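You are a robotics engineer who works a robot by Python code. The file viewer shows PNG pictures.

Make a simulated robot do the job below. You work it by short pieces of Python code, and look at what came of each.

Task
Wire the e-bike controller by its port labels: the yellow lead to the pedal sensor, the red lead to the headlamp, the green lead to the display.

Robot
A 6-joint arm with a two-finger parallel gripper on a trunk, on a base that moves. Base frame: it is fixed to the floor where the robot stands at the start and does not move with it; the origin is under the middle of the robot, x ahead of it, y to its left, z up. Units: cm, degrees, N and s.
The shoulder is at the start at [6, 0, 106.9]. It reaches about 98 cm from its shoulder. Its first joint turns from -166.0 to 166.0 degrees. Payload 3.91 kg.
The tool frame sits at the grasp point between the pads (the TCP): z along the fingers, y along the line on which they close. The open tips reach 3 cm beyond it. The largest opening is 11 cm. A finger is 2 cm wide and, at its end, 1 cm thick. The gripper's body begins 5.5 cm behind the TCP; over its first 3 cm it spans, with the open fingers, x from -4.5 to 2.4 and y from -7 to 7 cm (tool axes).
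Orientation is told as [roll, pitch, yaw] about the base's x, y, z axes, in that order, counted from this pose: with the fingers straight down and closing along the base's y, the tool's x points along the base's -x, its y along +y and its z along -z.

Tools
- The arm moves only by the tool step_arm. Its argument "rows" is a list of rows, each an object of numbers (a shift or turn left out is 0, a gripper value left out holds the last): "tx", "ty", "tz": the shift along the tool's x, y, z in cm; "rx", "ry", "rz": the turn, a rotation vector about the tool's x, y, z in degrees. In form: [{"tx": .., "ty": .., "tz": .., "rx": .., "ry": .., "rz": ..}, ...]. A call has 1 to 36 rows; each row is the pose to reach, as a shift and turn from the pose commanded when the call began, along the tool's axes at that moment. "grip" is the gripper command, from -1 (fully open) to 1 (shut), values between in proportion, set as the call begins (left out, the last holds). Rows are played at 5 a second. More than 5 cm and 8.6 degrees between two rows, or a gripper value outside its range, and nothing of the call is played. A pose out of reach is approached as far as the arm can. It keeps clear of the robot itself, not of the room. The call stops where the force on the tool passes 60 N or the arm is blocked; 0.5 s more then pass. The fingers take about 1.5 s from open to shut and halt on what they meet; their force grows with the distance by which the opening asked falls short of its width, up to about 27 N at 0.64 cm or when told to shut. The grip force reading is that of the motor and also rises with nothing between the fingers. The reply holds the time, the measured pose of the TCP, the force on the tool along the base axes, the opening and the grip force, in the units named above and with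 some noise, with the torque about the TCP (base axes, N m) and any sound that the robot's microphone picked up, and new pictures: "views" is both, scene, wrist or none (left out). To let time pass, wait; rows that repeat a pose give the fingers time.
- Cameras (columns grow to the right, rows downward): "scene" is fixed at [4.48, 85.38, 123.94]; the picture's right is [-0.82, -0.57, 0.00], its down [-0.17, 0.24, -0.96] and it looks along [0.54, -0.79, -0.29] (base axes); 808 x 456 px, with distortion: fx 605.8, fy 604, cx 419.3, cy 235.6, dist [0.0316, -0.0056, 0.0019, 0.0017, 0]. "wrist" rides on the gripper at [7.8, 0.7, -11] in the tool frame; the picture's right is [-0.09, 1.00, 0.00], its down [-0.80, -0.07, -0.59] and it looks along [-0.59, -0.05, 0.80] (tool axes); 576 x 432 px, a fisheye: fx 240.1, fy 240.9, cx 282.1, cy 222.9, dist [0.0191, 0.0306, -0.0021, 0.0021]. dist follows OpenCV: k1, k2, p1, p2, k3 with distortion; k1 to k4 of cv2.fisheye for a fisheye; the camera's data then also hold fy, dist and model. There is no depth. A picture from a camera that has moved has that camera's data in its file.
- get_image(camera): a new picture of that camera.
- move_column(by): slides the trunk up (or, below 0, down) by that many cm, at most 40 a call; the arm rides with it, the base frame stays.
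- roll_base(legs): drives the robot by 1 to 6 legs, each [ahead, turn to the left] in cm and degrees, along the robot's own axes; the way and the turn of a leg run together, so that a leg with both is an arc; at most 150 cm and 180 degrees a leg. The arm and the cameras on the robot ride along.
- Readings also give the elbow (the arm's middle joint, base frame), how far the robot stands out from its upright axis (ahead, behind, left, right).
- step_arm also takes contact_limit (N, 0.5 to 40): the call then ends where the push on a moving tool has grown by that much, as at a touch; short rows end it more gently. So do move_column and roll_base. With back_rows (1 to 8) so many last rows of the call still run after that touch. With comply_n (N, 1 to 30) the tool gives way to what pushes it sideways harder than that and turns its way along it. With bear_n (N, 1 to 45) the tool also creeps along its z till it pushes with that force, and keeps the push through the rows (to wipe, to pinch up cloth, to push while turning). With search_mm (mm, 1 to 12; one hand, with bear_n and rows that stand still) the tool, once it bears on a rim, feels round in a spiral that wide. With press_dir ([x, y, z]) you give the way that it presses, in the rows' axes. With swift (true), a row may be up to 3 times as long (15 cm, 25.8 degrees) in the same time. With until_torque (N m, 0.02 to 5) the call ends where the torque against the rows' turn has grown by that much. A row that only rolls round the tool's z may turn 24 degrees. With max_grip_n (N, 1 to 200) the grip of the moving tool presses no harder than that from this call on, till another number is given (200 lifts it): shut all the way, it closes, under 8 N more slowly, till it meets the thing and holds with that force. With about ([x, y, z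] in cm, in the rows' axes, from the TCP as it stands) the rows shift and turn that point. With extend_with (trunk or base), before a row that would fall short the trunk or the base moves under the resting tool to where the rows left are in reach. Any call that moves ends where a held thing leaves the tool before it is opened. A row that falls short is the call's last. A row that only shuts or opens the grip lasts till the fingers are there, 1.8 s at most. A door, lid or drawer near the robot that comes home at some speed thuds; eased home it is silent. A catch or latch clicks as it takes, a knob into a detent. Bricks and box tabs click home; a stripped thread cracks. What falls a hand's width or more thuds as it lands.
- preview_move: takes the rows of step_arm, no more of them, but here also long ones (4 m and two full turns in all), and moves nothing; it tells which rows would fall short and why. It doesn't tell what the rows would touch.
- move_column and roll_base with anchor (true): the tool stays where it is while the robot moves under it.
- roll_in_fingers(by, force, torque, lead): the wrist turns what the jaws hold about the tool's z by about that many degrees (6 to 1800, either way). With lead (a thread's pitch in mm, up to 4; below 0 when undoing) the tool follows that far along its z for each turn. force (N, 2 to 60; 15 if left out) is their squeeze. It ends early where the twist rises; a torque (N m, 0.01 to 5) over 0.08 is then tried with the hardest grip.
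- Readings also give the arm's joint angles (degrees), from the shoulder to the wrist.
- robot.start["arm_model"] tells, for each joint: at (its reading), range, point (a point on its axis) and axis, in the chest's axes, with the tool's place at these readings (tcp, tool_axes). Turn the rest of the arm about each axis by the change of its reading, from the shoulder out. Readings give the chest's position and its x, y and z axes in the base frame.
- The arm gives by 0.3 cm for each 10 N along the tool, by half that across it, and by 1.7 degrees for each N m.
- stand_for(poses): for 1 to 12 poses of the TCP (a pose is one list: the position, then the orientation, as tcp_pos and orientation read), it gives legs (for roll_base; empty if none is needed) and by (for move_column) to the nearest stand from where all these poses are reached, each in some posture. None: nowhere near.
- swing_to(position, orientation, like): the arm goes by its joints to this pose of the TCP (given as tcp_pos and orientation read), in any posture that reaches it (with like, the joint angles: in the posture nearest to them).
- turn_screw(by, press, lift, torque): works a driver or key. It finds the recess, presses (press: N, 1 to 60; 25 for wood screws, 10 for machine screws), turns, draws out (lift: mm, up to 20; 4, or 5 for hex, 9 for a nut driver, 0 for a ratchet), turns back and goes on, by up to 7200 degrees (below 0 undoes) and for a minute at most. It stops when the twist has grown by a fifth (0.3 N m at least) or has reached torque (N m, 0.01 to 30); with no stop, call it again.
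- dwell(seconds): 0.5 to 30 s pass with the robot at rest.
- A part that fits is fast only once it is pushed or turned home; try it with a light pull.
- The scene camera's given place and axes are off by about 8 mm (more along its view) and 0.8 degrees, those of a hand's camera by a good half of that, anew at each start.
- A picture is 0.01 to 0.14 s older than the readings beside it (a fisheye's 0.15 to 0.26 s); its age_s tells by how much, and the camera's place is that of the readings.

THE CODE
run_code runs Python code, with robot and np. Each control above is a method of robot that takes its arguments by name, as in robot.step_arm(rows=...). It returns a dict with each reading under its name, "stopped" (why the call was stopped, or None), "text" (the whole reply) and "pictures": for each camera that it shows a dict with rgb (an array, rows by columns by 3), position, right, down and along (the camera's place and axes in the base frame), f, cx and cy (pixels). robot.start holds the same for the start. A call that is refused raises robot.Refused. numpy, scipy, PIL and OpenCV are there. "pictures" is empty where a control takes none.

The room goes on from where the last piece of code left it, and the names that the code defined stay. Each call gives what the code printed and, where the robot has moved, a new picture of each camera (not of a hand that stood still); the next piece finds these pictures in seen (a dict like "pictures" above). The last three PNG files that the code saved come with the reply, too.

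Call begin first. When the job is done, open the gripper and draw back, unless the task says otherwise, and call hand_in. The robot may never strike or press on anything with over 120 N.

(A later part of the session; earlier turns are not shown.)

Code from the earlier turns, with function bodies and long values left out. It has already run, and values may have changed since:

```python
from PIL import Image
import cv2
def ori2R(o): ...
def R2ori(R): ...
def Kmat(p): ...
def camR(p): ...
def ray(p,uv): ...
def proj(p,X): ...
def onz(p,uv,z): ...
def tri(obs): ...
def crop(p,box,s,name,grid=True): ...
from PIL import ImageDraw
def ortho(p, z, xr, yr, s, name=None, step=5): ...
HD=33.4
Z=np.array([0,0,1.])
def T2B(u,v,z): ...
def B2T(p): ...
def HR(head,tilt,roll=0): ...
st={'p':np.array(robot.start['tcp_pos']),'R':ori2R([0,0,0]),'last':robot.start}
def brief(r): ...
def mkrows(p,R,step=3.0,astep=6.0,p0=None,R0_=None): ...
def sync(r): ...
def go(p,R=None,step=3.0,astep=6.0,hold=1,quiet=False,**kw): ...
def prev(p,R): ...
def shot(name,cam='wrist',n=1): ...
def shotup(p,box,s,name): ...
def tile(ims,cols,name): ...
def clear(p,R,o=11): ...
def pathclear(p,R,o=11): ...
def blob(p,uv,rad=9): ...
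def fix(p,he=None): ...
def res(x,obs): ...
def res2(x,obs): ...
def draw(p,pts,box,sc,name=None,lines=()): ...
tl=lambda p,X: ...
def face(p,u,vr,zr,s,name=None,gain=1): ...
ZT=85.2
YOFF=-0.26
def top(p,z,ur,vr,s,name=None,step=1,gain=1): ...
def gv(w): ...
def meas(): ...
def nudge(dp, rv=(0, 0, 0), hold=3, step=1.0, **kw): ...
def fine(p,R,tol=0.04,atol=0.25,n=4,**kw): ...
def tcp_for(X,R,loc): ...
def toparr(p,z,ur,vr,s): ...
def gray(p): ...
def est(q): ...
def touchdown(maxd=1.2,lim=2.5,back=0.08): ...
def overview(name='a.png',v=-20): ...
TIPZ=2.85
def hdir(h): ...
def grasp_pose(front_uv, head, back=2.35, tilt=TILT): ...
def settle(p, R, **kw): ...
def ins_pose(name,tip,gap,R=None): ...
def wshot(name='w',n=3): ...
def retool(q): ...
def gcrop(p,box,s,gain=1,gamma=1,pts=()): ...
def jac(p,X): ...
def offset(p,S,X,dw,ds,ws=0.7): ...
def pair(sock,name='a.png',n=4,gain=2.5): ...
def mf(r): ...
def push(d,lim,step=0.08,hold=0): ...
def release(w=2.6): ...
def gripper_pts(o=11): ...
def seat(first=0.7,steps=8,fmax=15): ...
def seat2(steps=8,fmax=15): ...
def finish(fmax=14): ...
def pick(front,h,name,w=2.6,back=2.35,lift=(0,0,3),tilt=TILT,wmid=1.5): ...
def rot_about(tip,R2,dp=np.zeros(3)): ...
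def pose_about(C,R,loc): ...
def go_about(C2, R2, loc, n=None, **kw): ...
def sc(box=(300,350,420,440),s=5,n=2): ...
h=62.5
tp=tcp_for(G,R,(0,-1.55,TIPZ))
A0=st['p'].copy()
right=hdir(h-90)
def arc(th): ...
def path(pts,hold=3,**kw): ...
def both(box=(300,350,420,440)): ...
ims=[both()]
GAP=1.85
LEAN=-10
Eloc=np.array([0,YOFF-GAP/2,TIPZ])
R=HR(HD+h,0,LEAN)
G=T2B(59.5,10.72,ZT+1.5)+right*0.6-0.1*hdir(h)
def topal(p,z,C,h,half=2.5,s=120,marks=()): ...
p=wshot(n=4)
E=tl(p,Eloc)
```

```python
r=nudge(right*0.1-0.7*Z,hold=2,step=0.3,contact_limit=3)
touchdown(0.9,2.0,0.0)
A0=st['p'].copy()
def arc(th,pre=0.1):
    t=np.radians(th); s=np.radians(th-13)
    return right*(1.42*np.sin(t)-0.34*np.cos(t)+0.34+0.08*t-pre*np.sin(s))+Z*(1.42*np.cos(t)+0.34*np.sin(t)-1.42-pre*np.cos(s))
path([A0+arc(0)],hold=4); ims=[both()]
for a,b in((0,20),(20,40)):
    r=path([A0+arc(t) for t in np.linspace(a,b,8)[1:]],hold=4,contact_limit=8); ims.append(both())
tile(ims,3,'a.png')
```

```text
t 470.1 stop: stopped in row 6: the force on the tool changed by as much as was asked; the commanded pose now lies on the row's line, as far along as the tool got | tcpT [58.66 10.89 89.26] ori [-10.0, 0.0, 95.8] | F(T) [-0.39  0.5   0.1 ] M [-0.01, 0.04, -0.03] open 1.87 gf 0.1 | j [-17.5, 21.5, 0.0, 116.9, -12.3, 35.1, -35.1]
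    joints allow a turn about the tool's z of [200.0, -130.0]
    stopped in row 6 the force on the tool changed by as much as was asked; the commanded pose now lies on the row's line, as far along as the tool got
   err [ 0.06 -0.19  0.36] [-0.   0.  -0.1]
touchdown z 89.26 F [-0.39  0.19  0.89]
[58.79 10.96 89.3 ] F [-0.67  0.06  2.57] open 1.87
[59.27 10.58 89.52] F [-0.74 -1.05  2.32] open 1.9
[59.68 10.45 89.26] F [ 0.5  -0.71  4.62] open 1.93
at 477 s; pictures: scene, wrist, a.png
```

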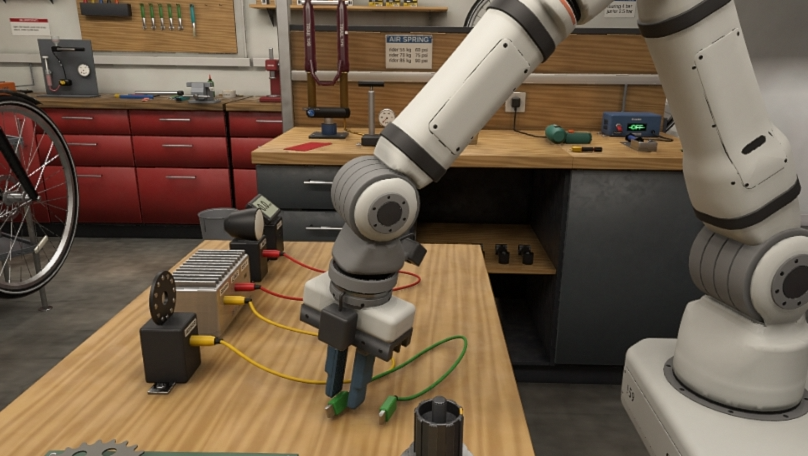

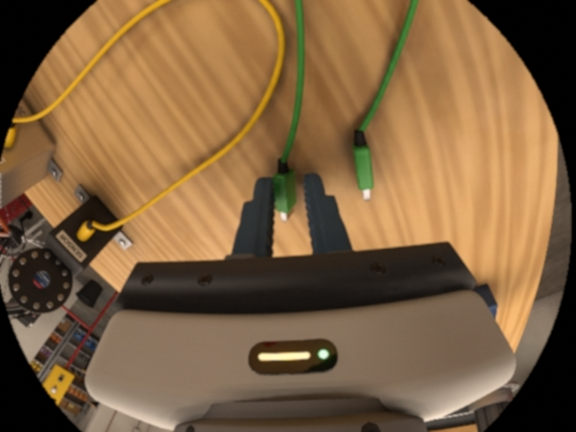

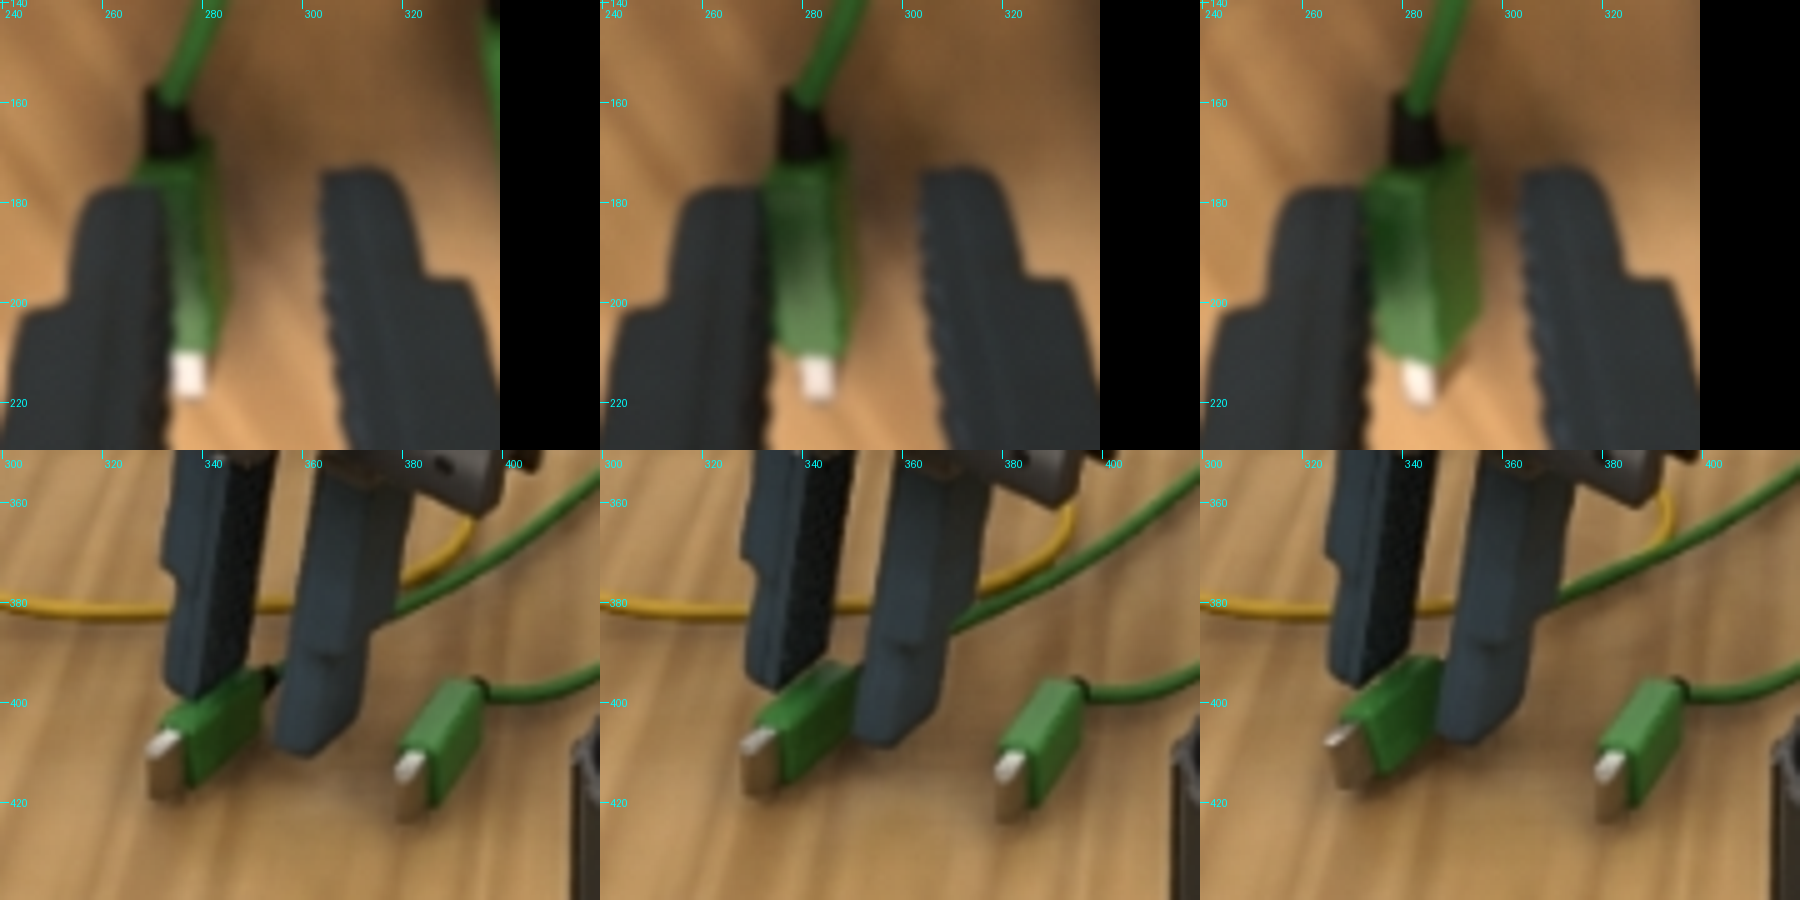

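```python
def rollstep(n=3,dl=0.15,ftarget=3.0,sgn=1,amin=0):
    # step at right angles to the measured strut force, holding its size
    for i in range(n):
        r=robot.dwell(seconds=0.8); f=np.array(r['mean force']); fl,fz=f@right*sgn,f[2]; fm=np.hypot(fl,fz)
        if fm>1.2: st['a']=max(np.degrees(np.arctan2(fl,fz)),st.get('a',0)-3)
        a=np.radians(st['a']+3); corr=np.clip((fm-ftarget)*0.025,-0.08,0.08)
        tang=right*sgn*np.cos(a)-Z*np.sin(a); rad=right*sgn*np.sin(a)+Z*np.cos(a)
        print('f %.1f strut %.0f'%(fm,st['a']),end=' | ')
        path([st['p']+(tang*dl+rad*corr)*t for t in(.33,.66,1)],hold=2,contact_limit=8)
        st['a']+=np.degrees(dl/1.5)
st['a']=10; ims=[]
for k in range(3):
    rollstep(2); ims.append(both())
tile(ims,3,'a.png')
```

```text
f 3.1 strut 16 | [59.88 10.42 89.29] F [ 0.23 -0.92  2.94] open 1.93
f 3.2 strut 19 | [59.99 10.32 89.1 ] F [ 0.21 -0.01  0.43] open 1.87
f 0.1 strut 25 | [59.85 10.22 88.9 ] F [ 0.59 -0.35  0.3 ] open 1.87
f 0.4 strut 30 | [60.06 10.25 88.68] F [ 0.15  0.12 -0.19] open 1.87
f 0.1 strut 36 | [60.02 10.15 88.49] F [-0.15 -0.41 -0.51] open 1.87
f 0.4 strut 42 | [60.35 10.17 88.53] F [ 0.07 -0.06  0.15] open 1.87
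at 489 s; pictures: scene, wrist, a.png
```

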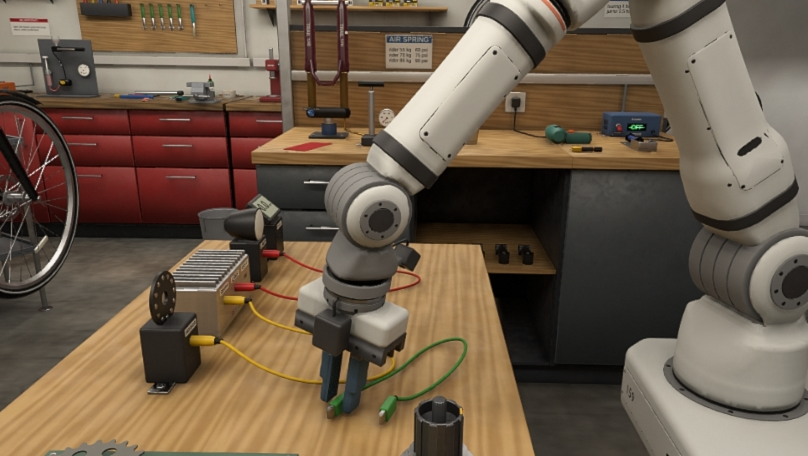

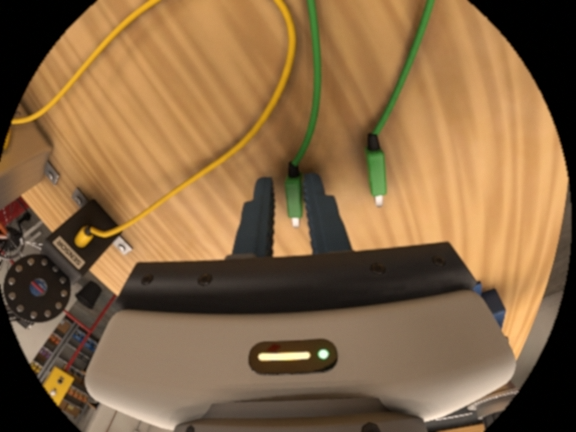

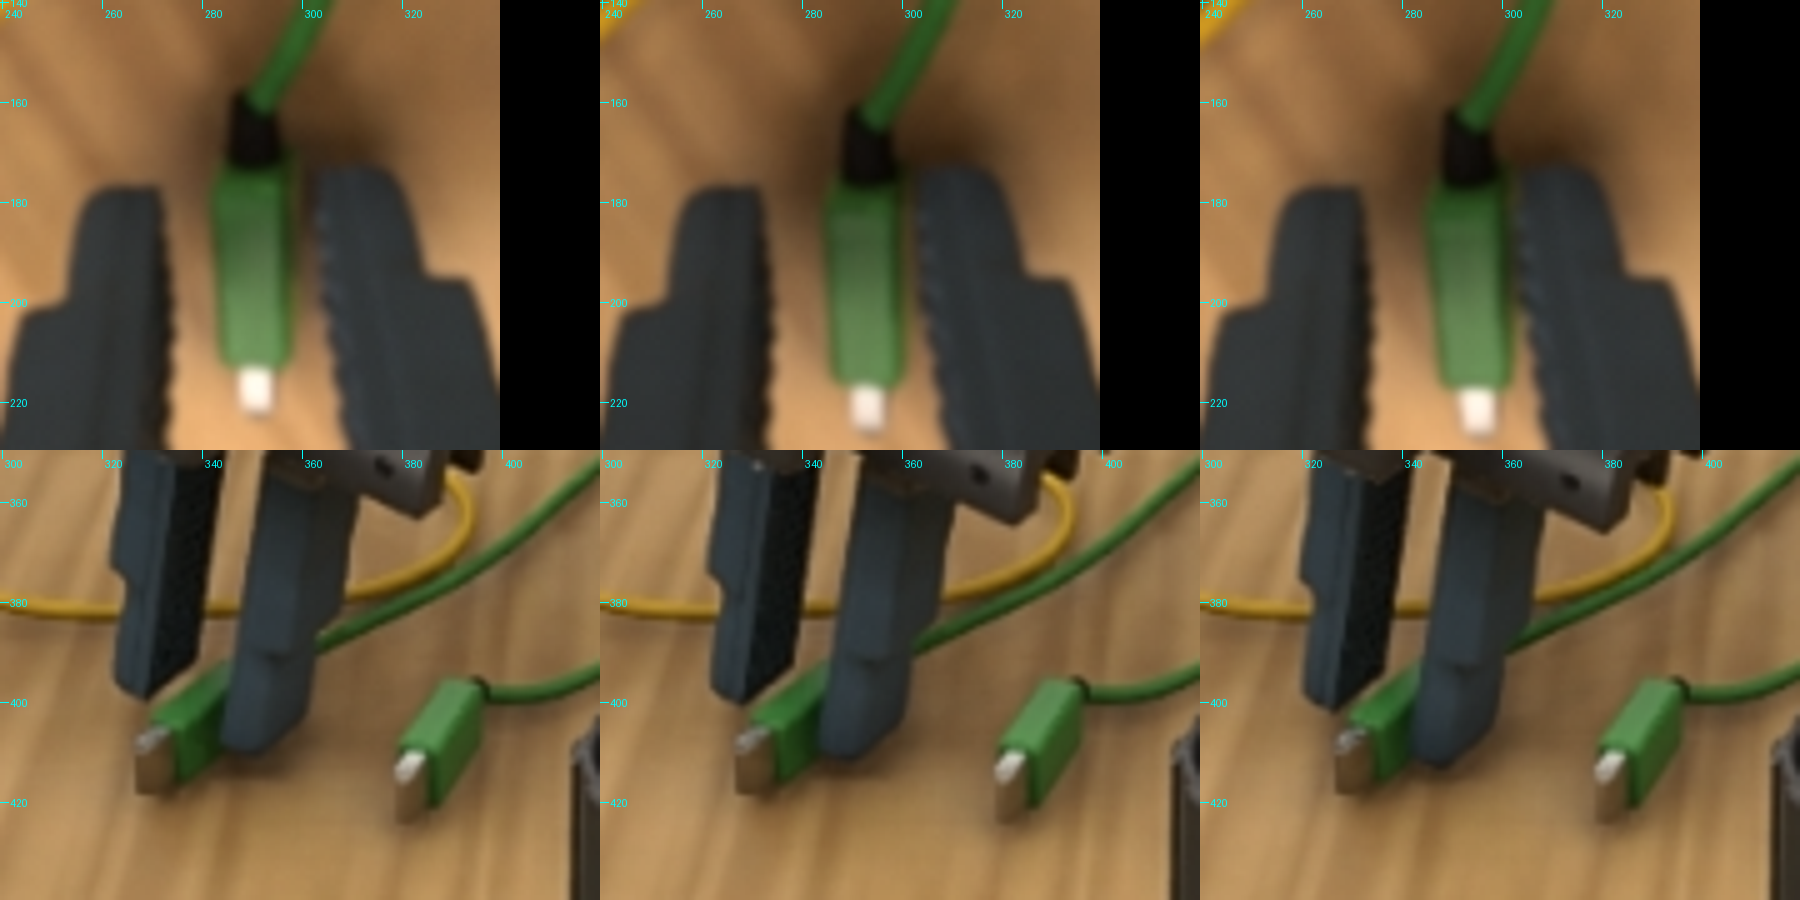

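```python
GAP=1.7; Eloc=np.array([0,YOFF-GAP/2,TIPZ])
r=nudge(1.6*Z,hold=1,step=0.4)
r=go(st['p'],grip=gv(2.2),hold=3,quiet=True); r=go(st['p'],grip=gv(GAP),hold=3,quiet=True); print(r['opening'])
r=nudge(-right*1.3,hold=4,step=0.4)
p=wshot(n=4); E=tl(p,Eloc); print(B2T(E),B2T(st['p']+st['R']@Eloc))
tile([topal(p,ZT+1.5,E,h),crop(p,(240,140,340,230),6,None)],2,'a.png')
```

```text
1.71
[60.13  9.97 87.39] [60.28 10.2  87.37]
at 494 s; pictures: scene, wrist, a.png
```

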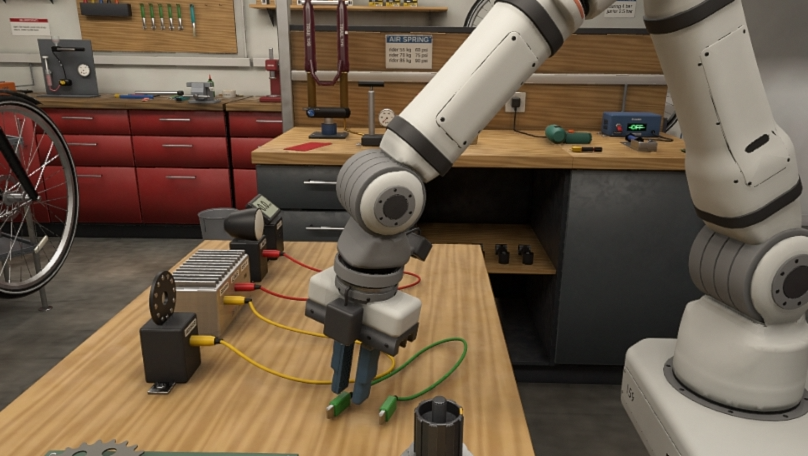

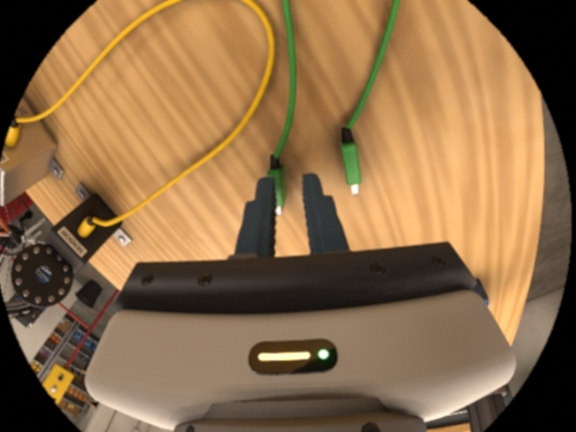

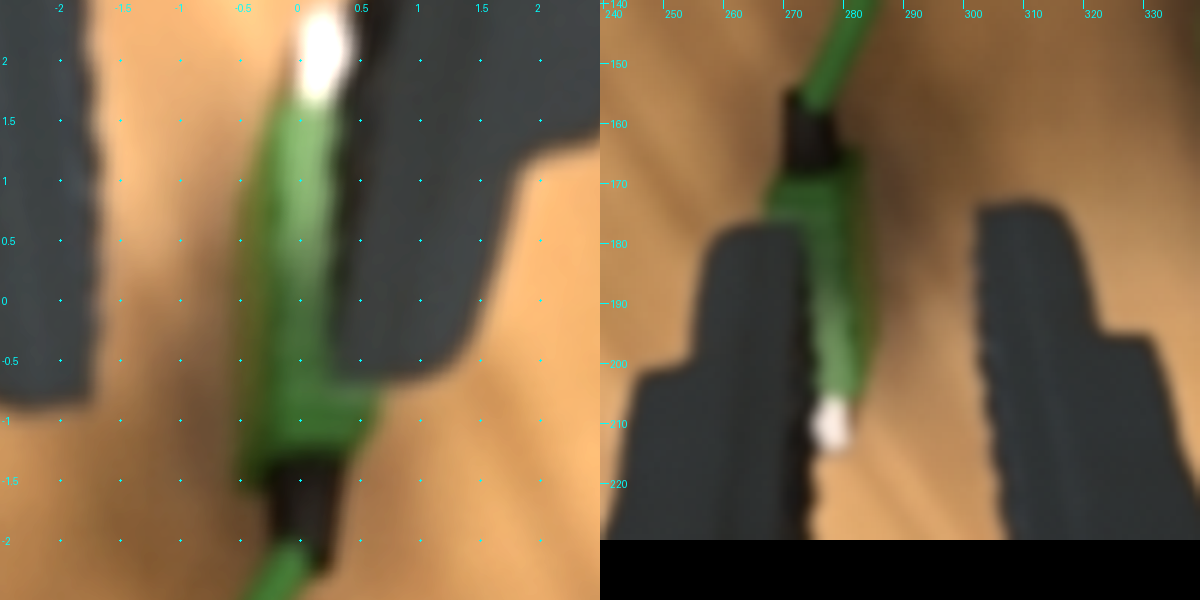

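```python
r=nudge(right*0.08+0.2*hdir(h)-0.3*Z,hold=2,step=0.3,contact_limit=3)
touchdown(0.9,2.0,0.0)
r=path([st['p']-0.1*Z,st['p']-0.18*Z],hold=5)
ims=[both()]
def arc(th):
    t=np.radians(th); return right*(1.42*np.sin(t)-0.5*np.cos(t)+0.5+0.08*t)+Z*(1.42*np.cos(t)+0.5*np.sin(t)-1.42)
A0=st['p'].copy()
def strut(r): f=np.array(r['mean force']); print('    force %.1f strut %.0f'%(np.hypot(f@right,f[2]),np.degrees(np.arctan2(f@right,f[2]))))
for a,b in((0,10),(10,20),(20,30),(30,40)):
    r=path([A0+arc(t)-0.04*Z*min(t/10,1) for t in np.linspace(a,b,5)[1:]],hold=5); strut(r)
    if b in(20,40): ims.append(both())
tile(ims,3,'a.png')
```

```text
t 496.8 stop: stopped in row 7: the force on the tool changed by as much as was asked; the commanded pose now lies on the row's line, as far along as the tool got | tcpT [59.28 10.97 89.45] ori [-10.1, 0.1, 95.9] | F(T) [-0.11 -0.17  1.3 ] M [-0.02, 0.02, 0.02] open 1.71 gf 0.1 | j [-17.3, 22.1, 0.0, 115.9, -12.2, 35.5, -35.4]
    joints allow a turn about the tool's z of [200.0, -130.0]
    stopped in row 7 the force on the tool changed by as much as was asked; the commanded pose now lies on the row's line, as far along as the tool got
   err [ 0.24 -0.11  0.67] [-0.09 -0.11  0.  ]
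touchdown z 89.45 F [-0.36  0.09  0.82]
[59.28 10.97 89.44] F [-0.06  0.02  2.3 ] open 1.65
[59.57 10.9  89.34] F [-1.02 -0.06  3.62] open 1.66
    force 3.7 strut -14
[59.57 10.74 89.5 ] F [-0.24  0.27  3.23] open 1.7
    force 3.2 strut -6
[59.88 10.62 89.33] F [0.32 0.1  2.57] open 1.71
    force 2.6 strut 5
[60.18 10.38 89.4 ] F [0.93 0.26 3.08] open 1.7
    force 3.2 strut 13
at 507 s; pictures: scene, wrist, a.png
```

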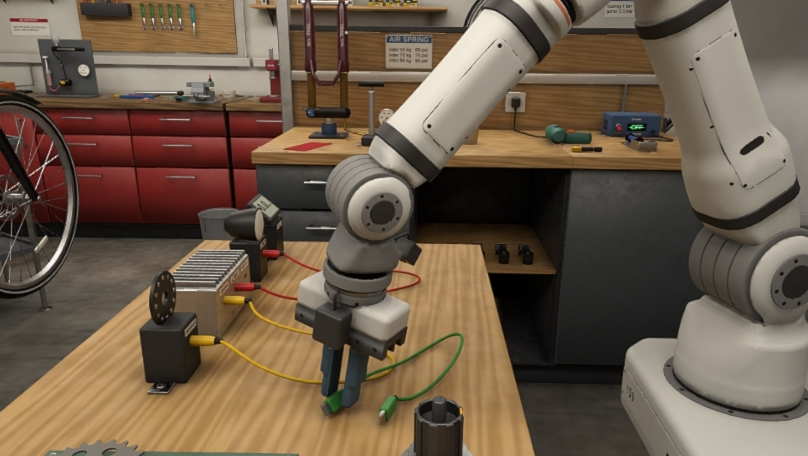

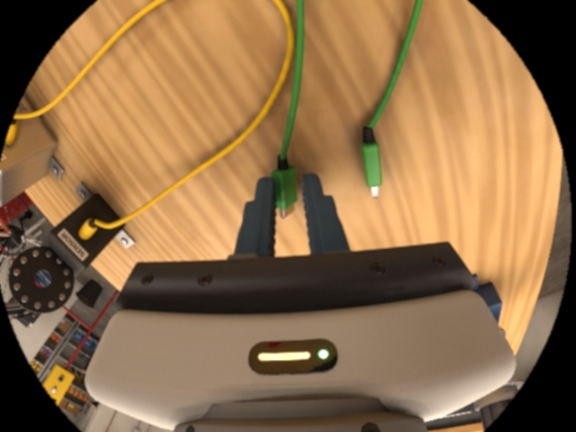

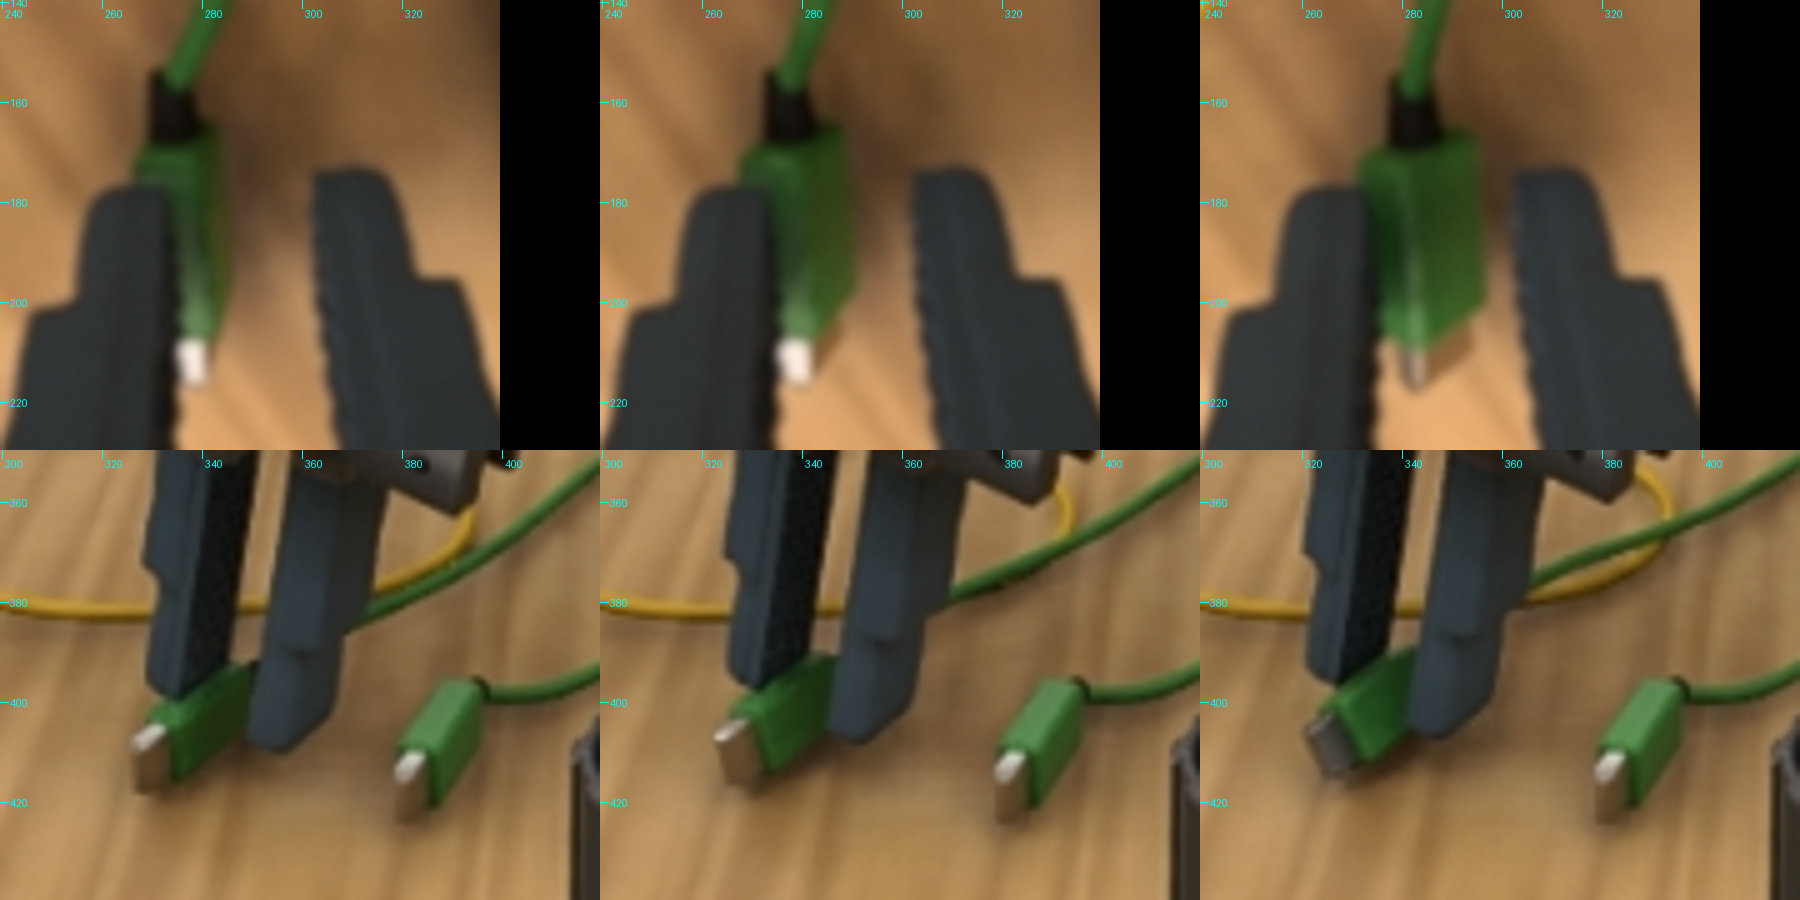

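```python
B0=st['p'].copy()
pts=[B0+right*x-Z*z for x,z in((0.08,0.04),(0.16,0.08),(0.24,0.13),(0.31,0.19),(0.36,0.26),(0.39,0.34),(0.40,0.42),(0.40,0.50))]
r=path(pts,hold=4); strut(r)
ims=[both()]
tile(ims,1,'a.png')
```

```text
[60.52 10.25 88.75] F [ 0.27 -0.23 -0.12] open 1.63
    force 0.4 strut 109
at 509 s; pictures: scene, wrist, a.png
```

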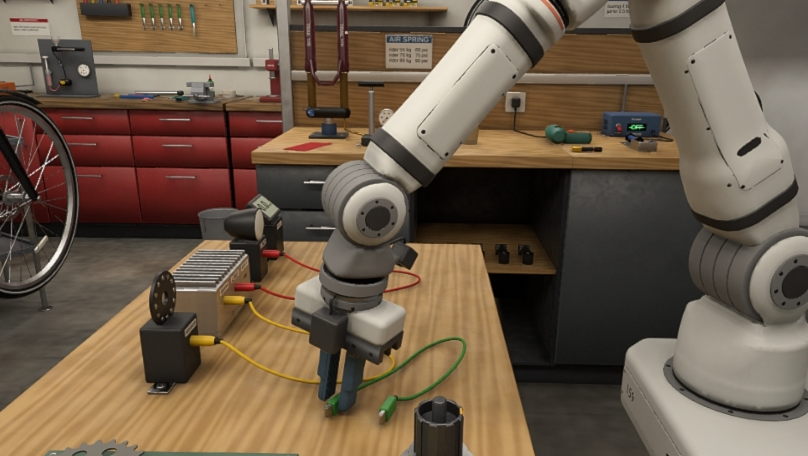

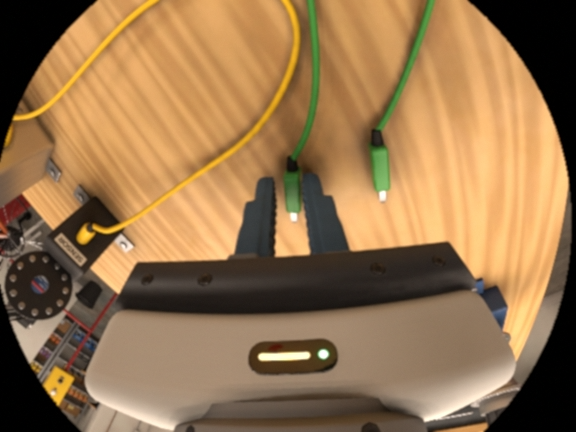

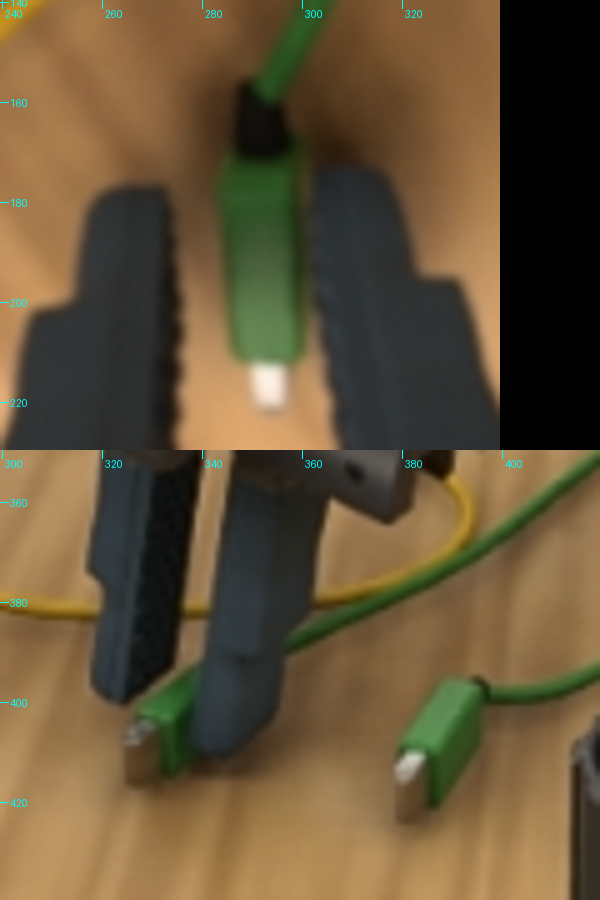

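```python
r=nudge(1.5*Z,hold=1,step=0.4)
Ecur=st['p']+st['R']@Eloc
R=HR(HD+h,0,14)
r=go(Ecur-right*1.5+0.4*Z-R@Eloc,R,hold=5,step=0.4,astep=3)
p=wshot(n=4); E=tl(p,Eloc); print(B2T(E),B2T(st['p']+st['R']@Eloc))
tile([topal(p,ZT+1.5,E,h),crop(p,(240,140,340,230),6,None)],2,'a.png')
```

```text
t 512.8 stop: None | tcpT [60.36 10.46 91.14] ori [13.9, -0.2, 95.9] | F(T) [ 0.39 -0.14 -0.1 ] M [-0.01, -0.03, -0.01] open 1.63 gf 0.0 | j [-9.9, 29.1, 0.0, 101.3, 9.8, 61.0, -58.0]
    mean force [-0.05, 0.2, -0.03]
    joints allow a turn about the tool's z of [230.0, -110.0]
   err [ 0.27 -0.07  0.1 ] [ 0.21 -0.08 -0.  ]
[60.28 10.16 88.07] [60.43 10.35 88.01]
at 513 s; pictures: scene, wrist, a.png
```

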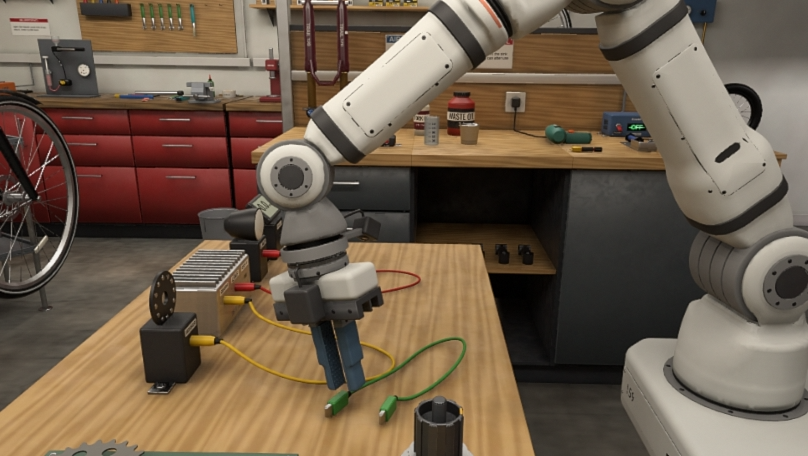

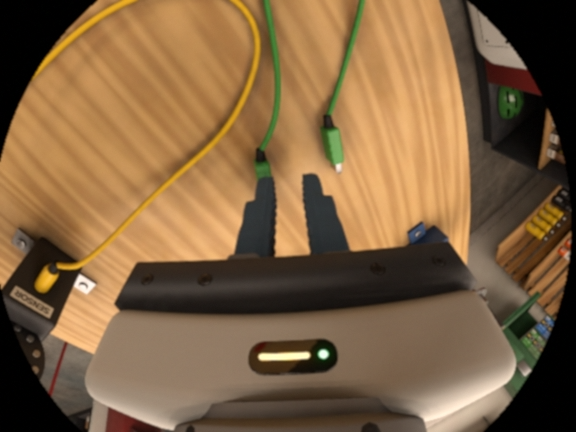

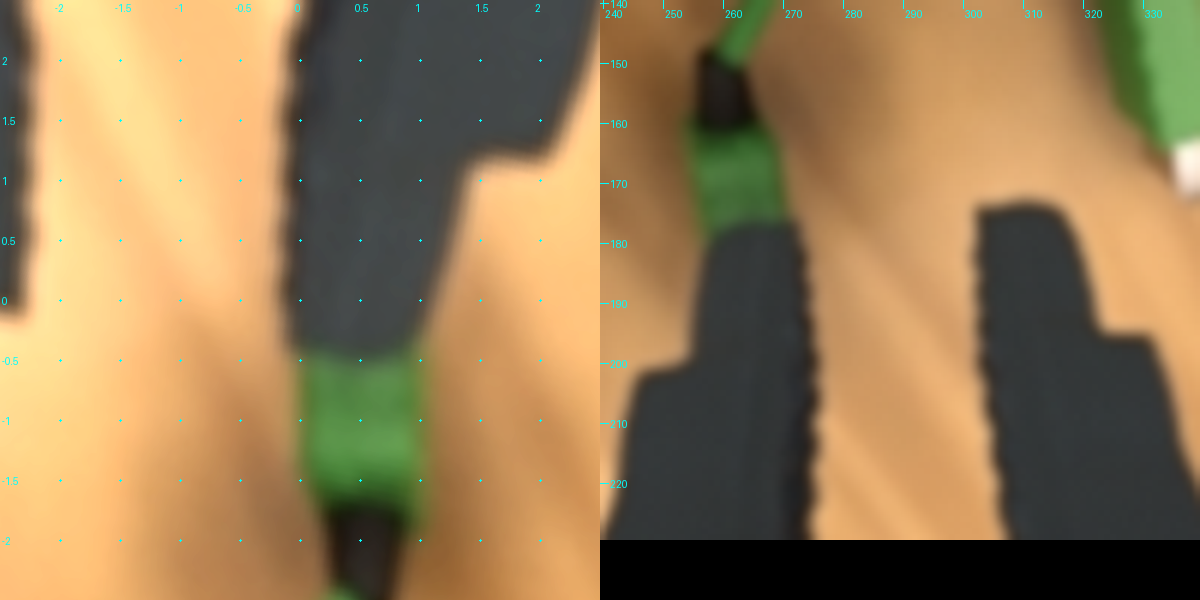

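```python
r=nudge(-right*0.35-0.25*hdir(h)-0.7*Z,hold=2,step=0.3,contact_limit=3)
touchdown(1.0,2.0,0.0)
r=path([st['p']-0.1*Z,st['p']-0.22*Z],hold=5)
def arc(th,lam=14):
    def a1(t): return np.array([1.42*np.sin(t)-0.45*np.cos(t)+0.08*t,1.42*np.cos(t)+0.45*np.sin(t)])
    def a2(t): return np.array([1.3*np.sin(t)-0.72*np.cos(t)+0.2*t,1.3*np.cos(t)+0.72*np.sin(t)])
    t=np.radians(th); l=np.radians(lam)
    q=a1(min(t,l))-a1(0)+(a2(t)-a2(l) if t>l else 0)
    return right*q[0]+Z*q[1]
A0=st['p'].copy(); ims=[both()]
for a,b in((0,12),(12,24),(24,36),(36,48)):
    r=path([A0+arc(t) for t in np.linspace(a,b,5)[1:]],hold=5); strut(r)
    if b in(24,48): ims.append(both())
tile(ims,3,'a.png')
```

```text
t 515.8 stop: stopped in row 7: the force on the tool changed by as much as was asked; the commanded pose now lies on the row's line, as far along as the tool got | tcpT [59.96 10.39 89.93] ori [13.9, -0.2, 95.9] | F(T) [-0.06  0.28  0.4 ] M [0.02, 0.03, 0.0] open 1.63 gf 0.0 | j [-9.9, 29.5, 0.0, 102.5, 10.0, 59.3, -58.4]
    joints allow a turn about the tool's z of [230.0, -110.0]
    stopped in row 7 the force on the tool changed by as much as was asked; the commanded pose now lies on the row's line, as far along as the tool got
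   err [ 0.3  -0.08  0.59] [ 0.21 -0.08 -0.  ]
touchdown z 89.93 F [-0.24 -0.02  0.93]
[59.95 10.37 89.92] F [1.2  1.81 5.7 ] open 1.66
[59.98 10.17 89.98] F [0.94 2.09 5.3 ] open 1.66
    force 5.3 strut -1
[60.47 10.02 90.11] F [-0.27  1.16  3.97] open 1.64
    force 4.0 strut -11
[60.65  9.81 90.01] F [0.75 1.17 5.22] open 1.62
    force 5.2 strut 1
[61.11  9.66 89.97] F [ 0.56 -1.02  4.97] open 1.66
    force 5.1 strut 11
at 526 s; pictures: scene, wrist, a.png
```

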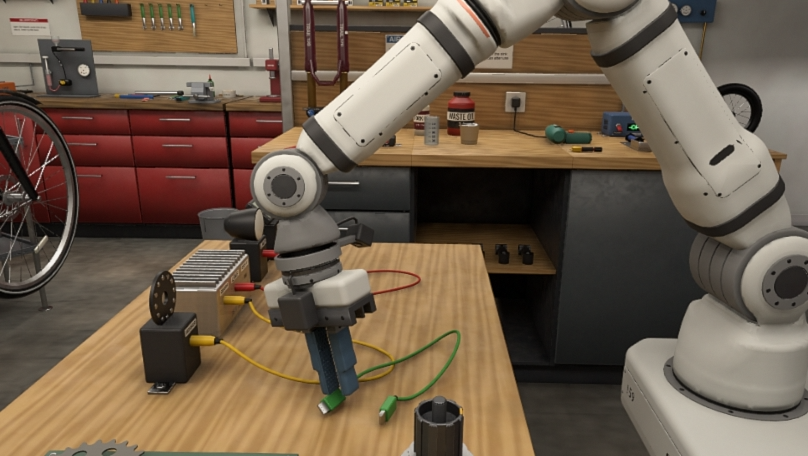

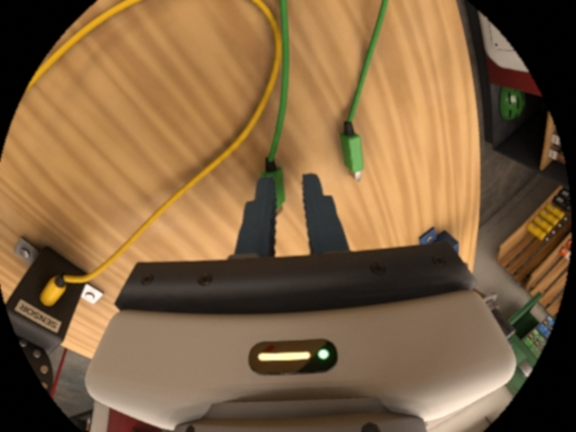

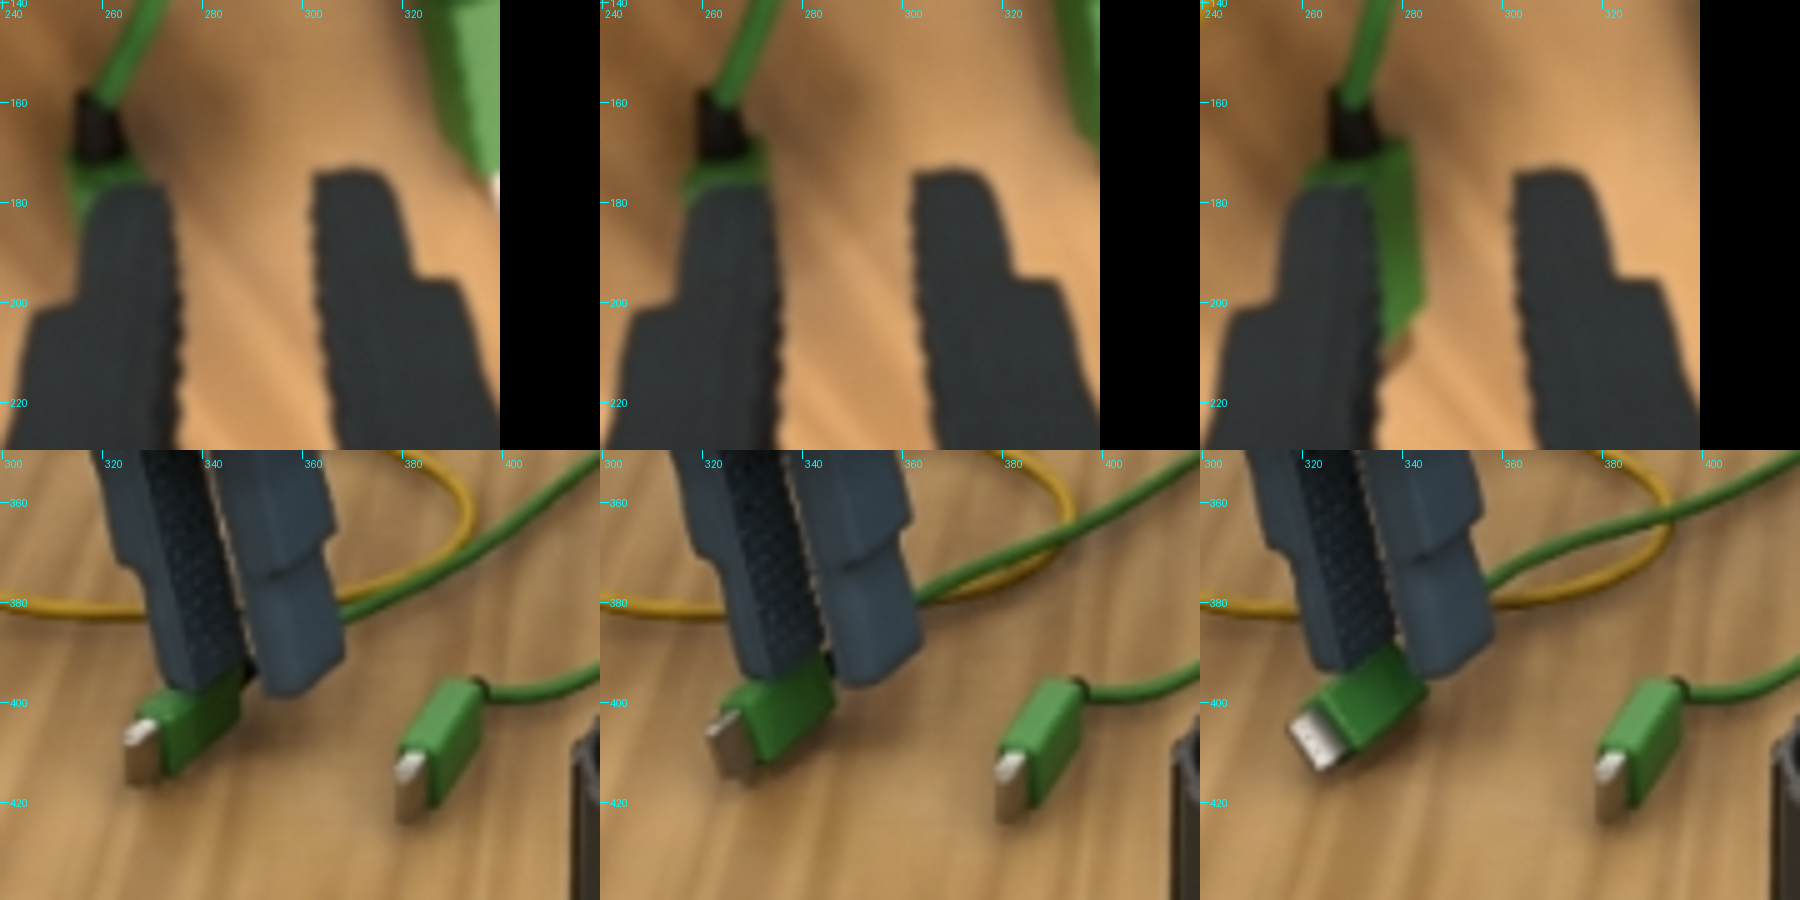

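```python
B0=st['p'].copy(); ims=[]
pts=[B0+right*x-Z*z for x,z in((0.07,0.01),(0.14,0.03),(0.2,0.06),(0.25,0.11),(0.28,0.18),(0.29,0.26),(0.29,0.34),(0.28,0.42))]
r=path(pts,hold=4); strut(r); ims.append(both())
r=path([st['p']-Z*z for z in np.arange(1,7)*0.06],hold=4,contact_limit=5); strut(r); ims.append(both())
tile(ims,2,'a.png')
```

```text
[61.34  9.49 89.41] F [-0.13  0.08  0.1 ] open 1.66
    force 0.2 strut -56
stopped in row 5: the force on the tool changed by as much as was asked; the commanded pose now lies on the row's line, as far along as the tool got
[61.29  9.41 89.14] F [-0.11  0.19  1.5 ] open 1.66
Traceback (most recent call last):
  File "code72", line 5, in <module>
    r=path([st['p']-Z*z for z in np.arange(1,7)*0.06],hold=4,contact_limit=5); strut(r); ims.append(both())
                                                                               ~~~~~^^^
  File "code68", line 9, in strut
    def strut(r): f=np.array(r['mean force']); print('    force %.1f strut %.0f'%(np.hypot(f@right,f[2]),np.degrees(np.arctan2(f@right,f[2]))))
                             ~^^^^^^^^^^^^^^
KeyError: 'mean force'
at 530 s; pictures: scene, wrist
```

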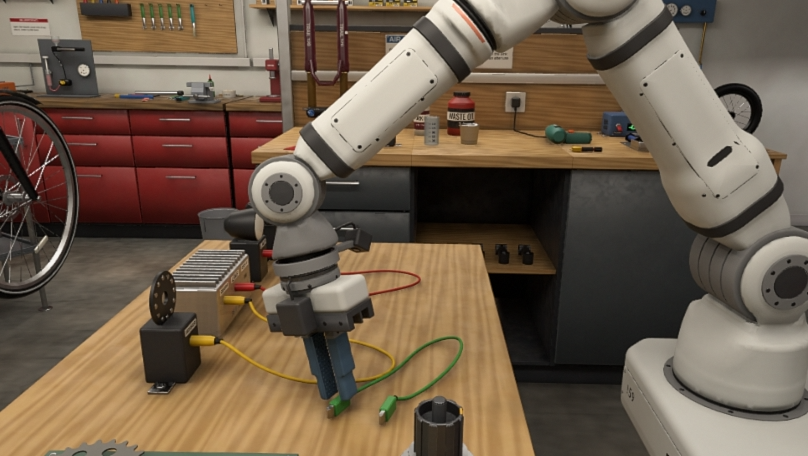

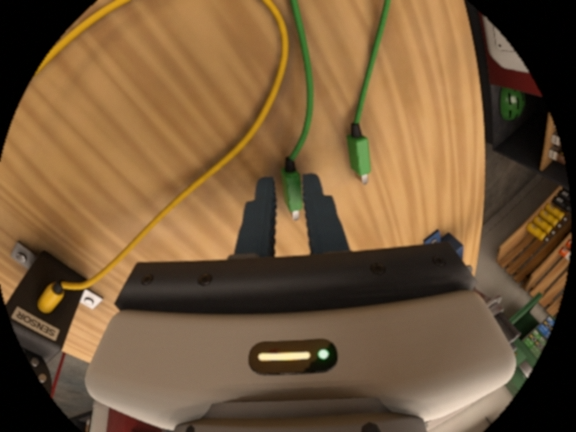

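```python
def strut(r): f=np.array(r.get('mean force',r['wrist_force'])); print('    force %.1f strut %.0f'%(np.hypot(f@right,f[2]),np.degrees(np.arctan2(f@right,f[2]))))
r=nudge(2.0*Z,hold=1,step=0.4)
r=nudge(-right*1.2,hold=4,step=0.4)
p=wshot(n=4); Cc=tl(p,(0,YOFF,TIPZ)); print(B2T(Cc),B2T(st['p']+st['R']@[0,YOFF,TIPZ]))
tile([topal(p,ZT+1.5,Cc,h),crop(p,(240,140,340,230),6,None)],2,'a.png')
```

```text
[59.58 10.28 88.37] [59.84 10.17 88.31]
at 533 s; pictures: scene, wrist, a.png
```

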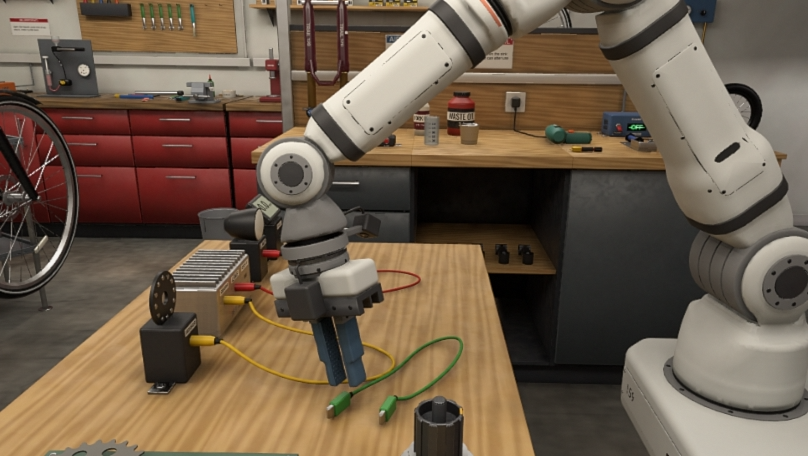

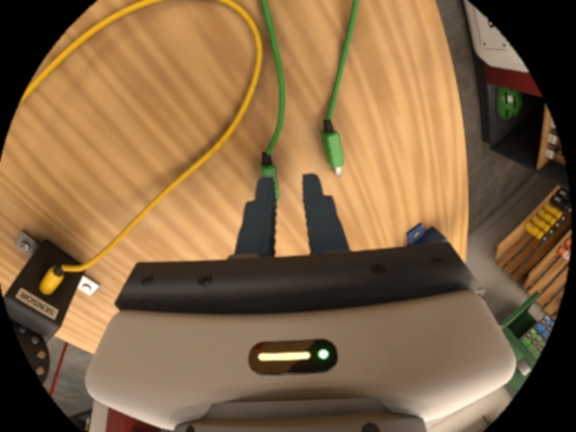

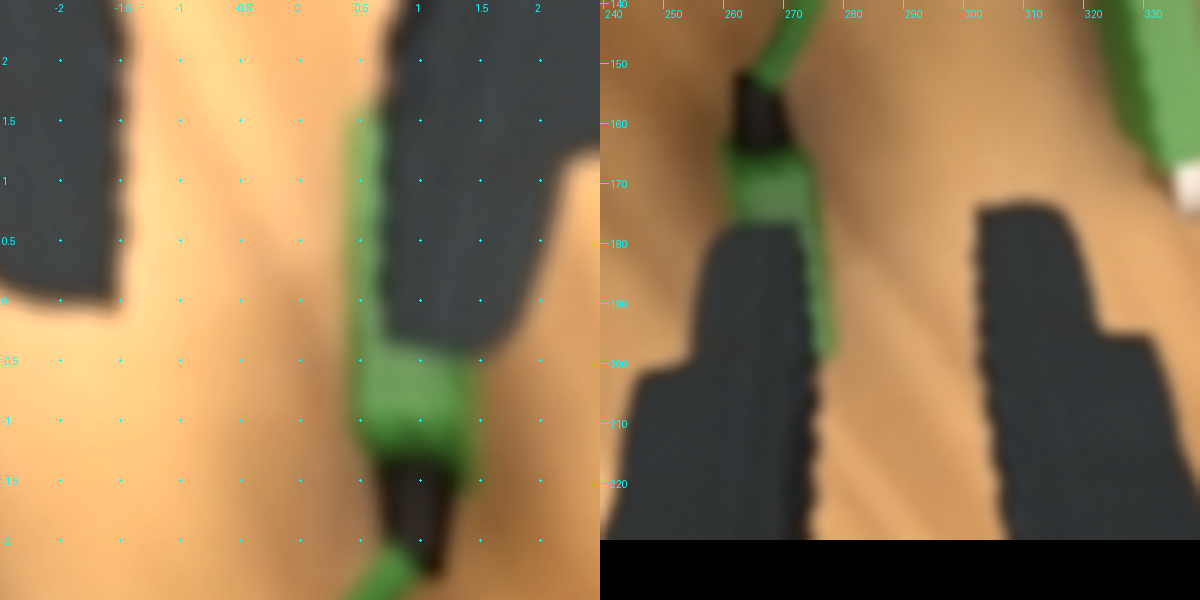

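```python
h=64; right=hdir(h-90)
r=go(st['p']+right*0.07+0.1*hdir(h),HR(HD+h,0,14),grip=1,hold=8,quiet=True); print(r['opening'])
r=nudge(-0.9*Z,hold=2,step=0.3,contact_limit=3)
touchdown(1.0,2.0,0.0)
r=path([st['p']-0.1*Z,st['p']-0.2*Z],hold=5)
A0=st['p'].copy(); ims=[both()]
for a,b in((0,18),(18,36)):
    r=path([A0+arc(t) for t in np.linspace(a,b,7)[1:]],hold=5); strut(r)
r=path([A0+arc(t)+0.08*Z*(t-36)/14 for t in np.linspace(36,50,6)[1:]],hold=5); strut(r); ims.append(both())
r=path([A0+arc(t)+0.12*Z for t in np.linspace(50,66,7)[1:]],hold=5); strut(r); ims.append(both())
tile(ims,3,'a.png')
```

```text
0.0
t 538.1 stop: stopped in row 8: the force on the tool changed by as much as was asked; the commanded pose now lies on the row's line, as far along as the tool got | tcpT [60.43 10.15 89.69] ori [14.2, 0.0, 97.4] | F(T) [-0.36  0.36  0.1 ] M [-0.02, -0.01, -0.04] open 0.0 gf 0.1 | j [-9.7, 30.5, 0.0, 101.2, 9.5, 60.2, -59.7]
    joints allow a turn about the tool's z of [230.0, -110.0]
    stopped in row 8 the force on the tool changed by as much as was asked; the commanded pose now lies on the row's line, as far along as the tool got
   err [0.09 0.13 0.45] [-0.03  0.2   0.  ]
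touchdown z 89.69 F [-0.02 -0.37  0.61]
[60.38 10.14 89.68] F [-0.55 -0.05  5.08] open 0.0
[60.81  9.96 89.83] F [-1.17 -0.87  2.99] open 0.0
    force 3.1 strut -13
[61.27  9.73 89.74] F [-0.1  -0.23 -0.03] open 0.0
    force 0.0 strut 166
[61.58  9.62 89.7 ] F [ 0.12  0.11 -0.08] open 0.0
    force 0.1 strut 143
[61.97  9.28 89.5 ] F [ 0.01 -0.09  0.12] open 0.0
    force 0.1 strut 23
at 549 s; pictures: scene, wrist, a.png
```

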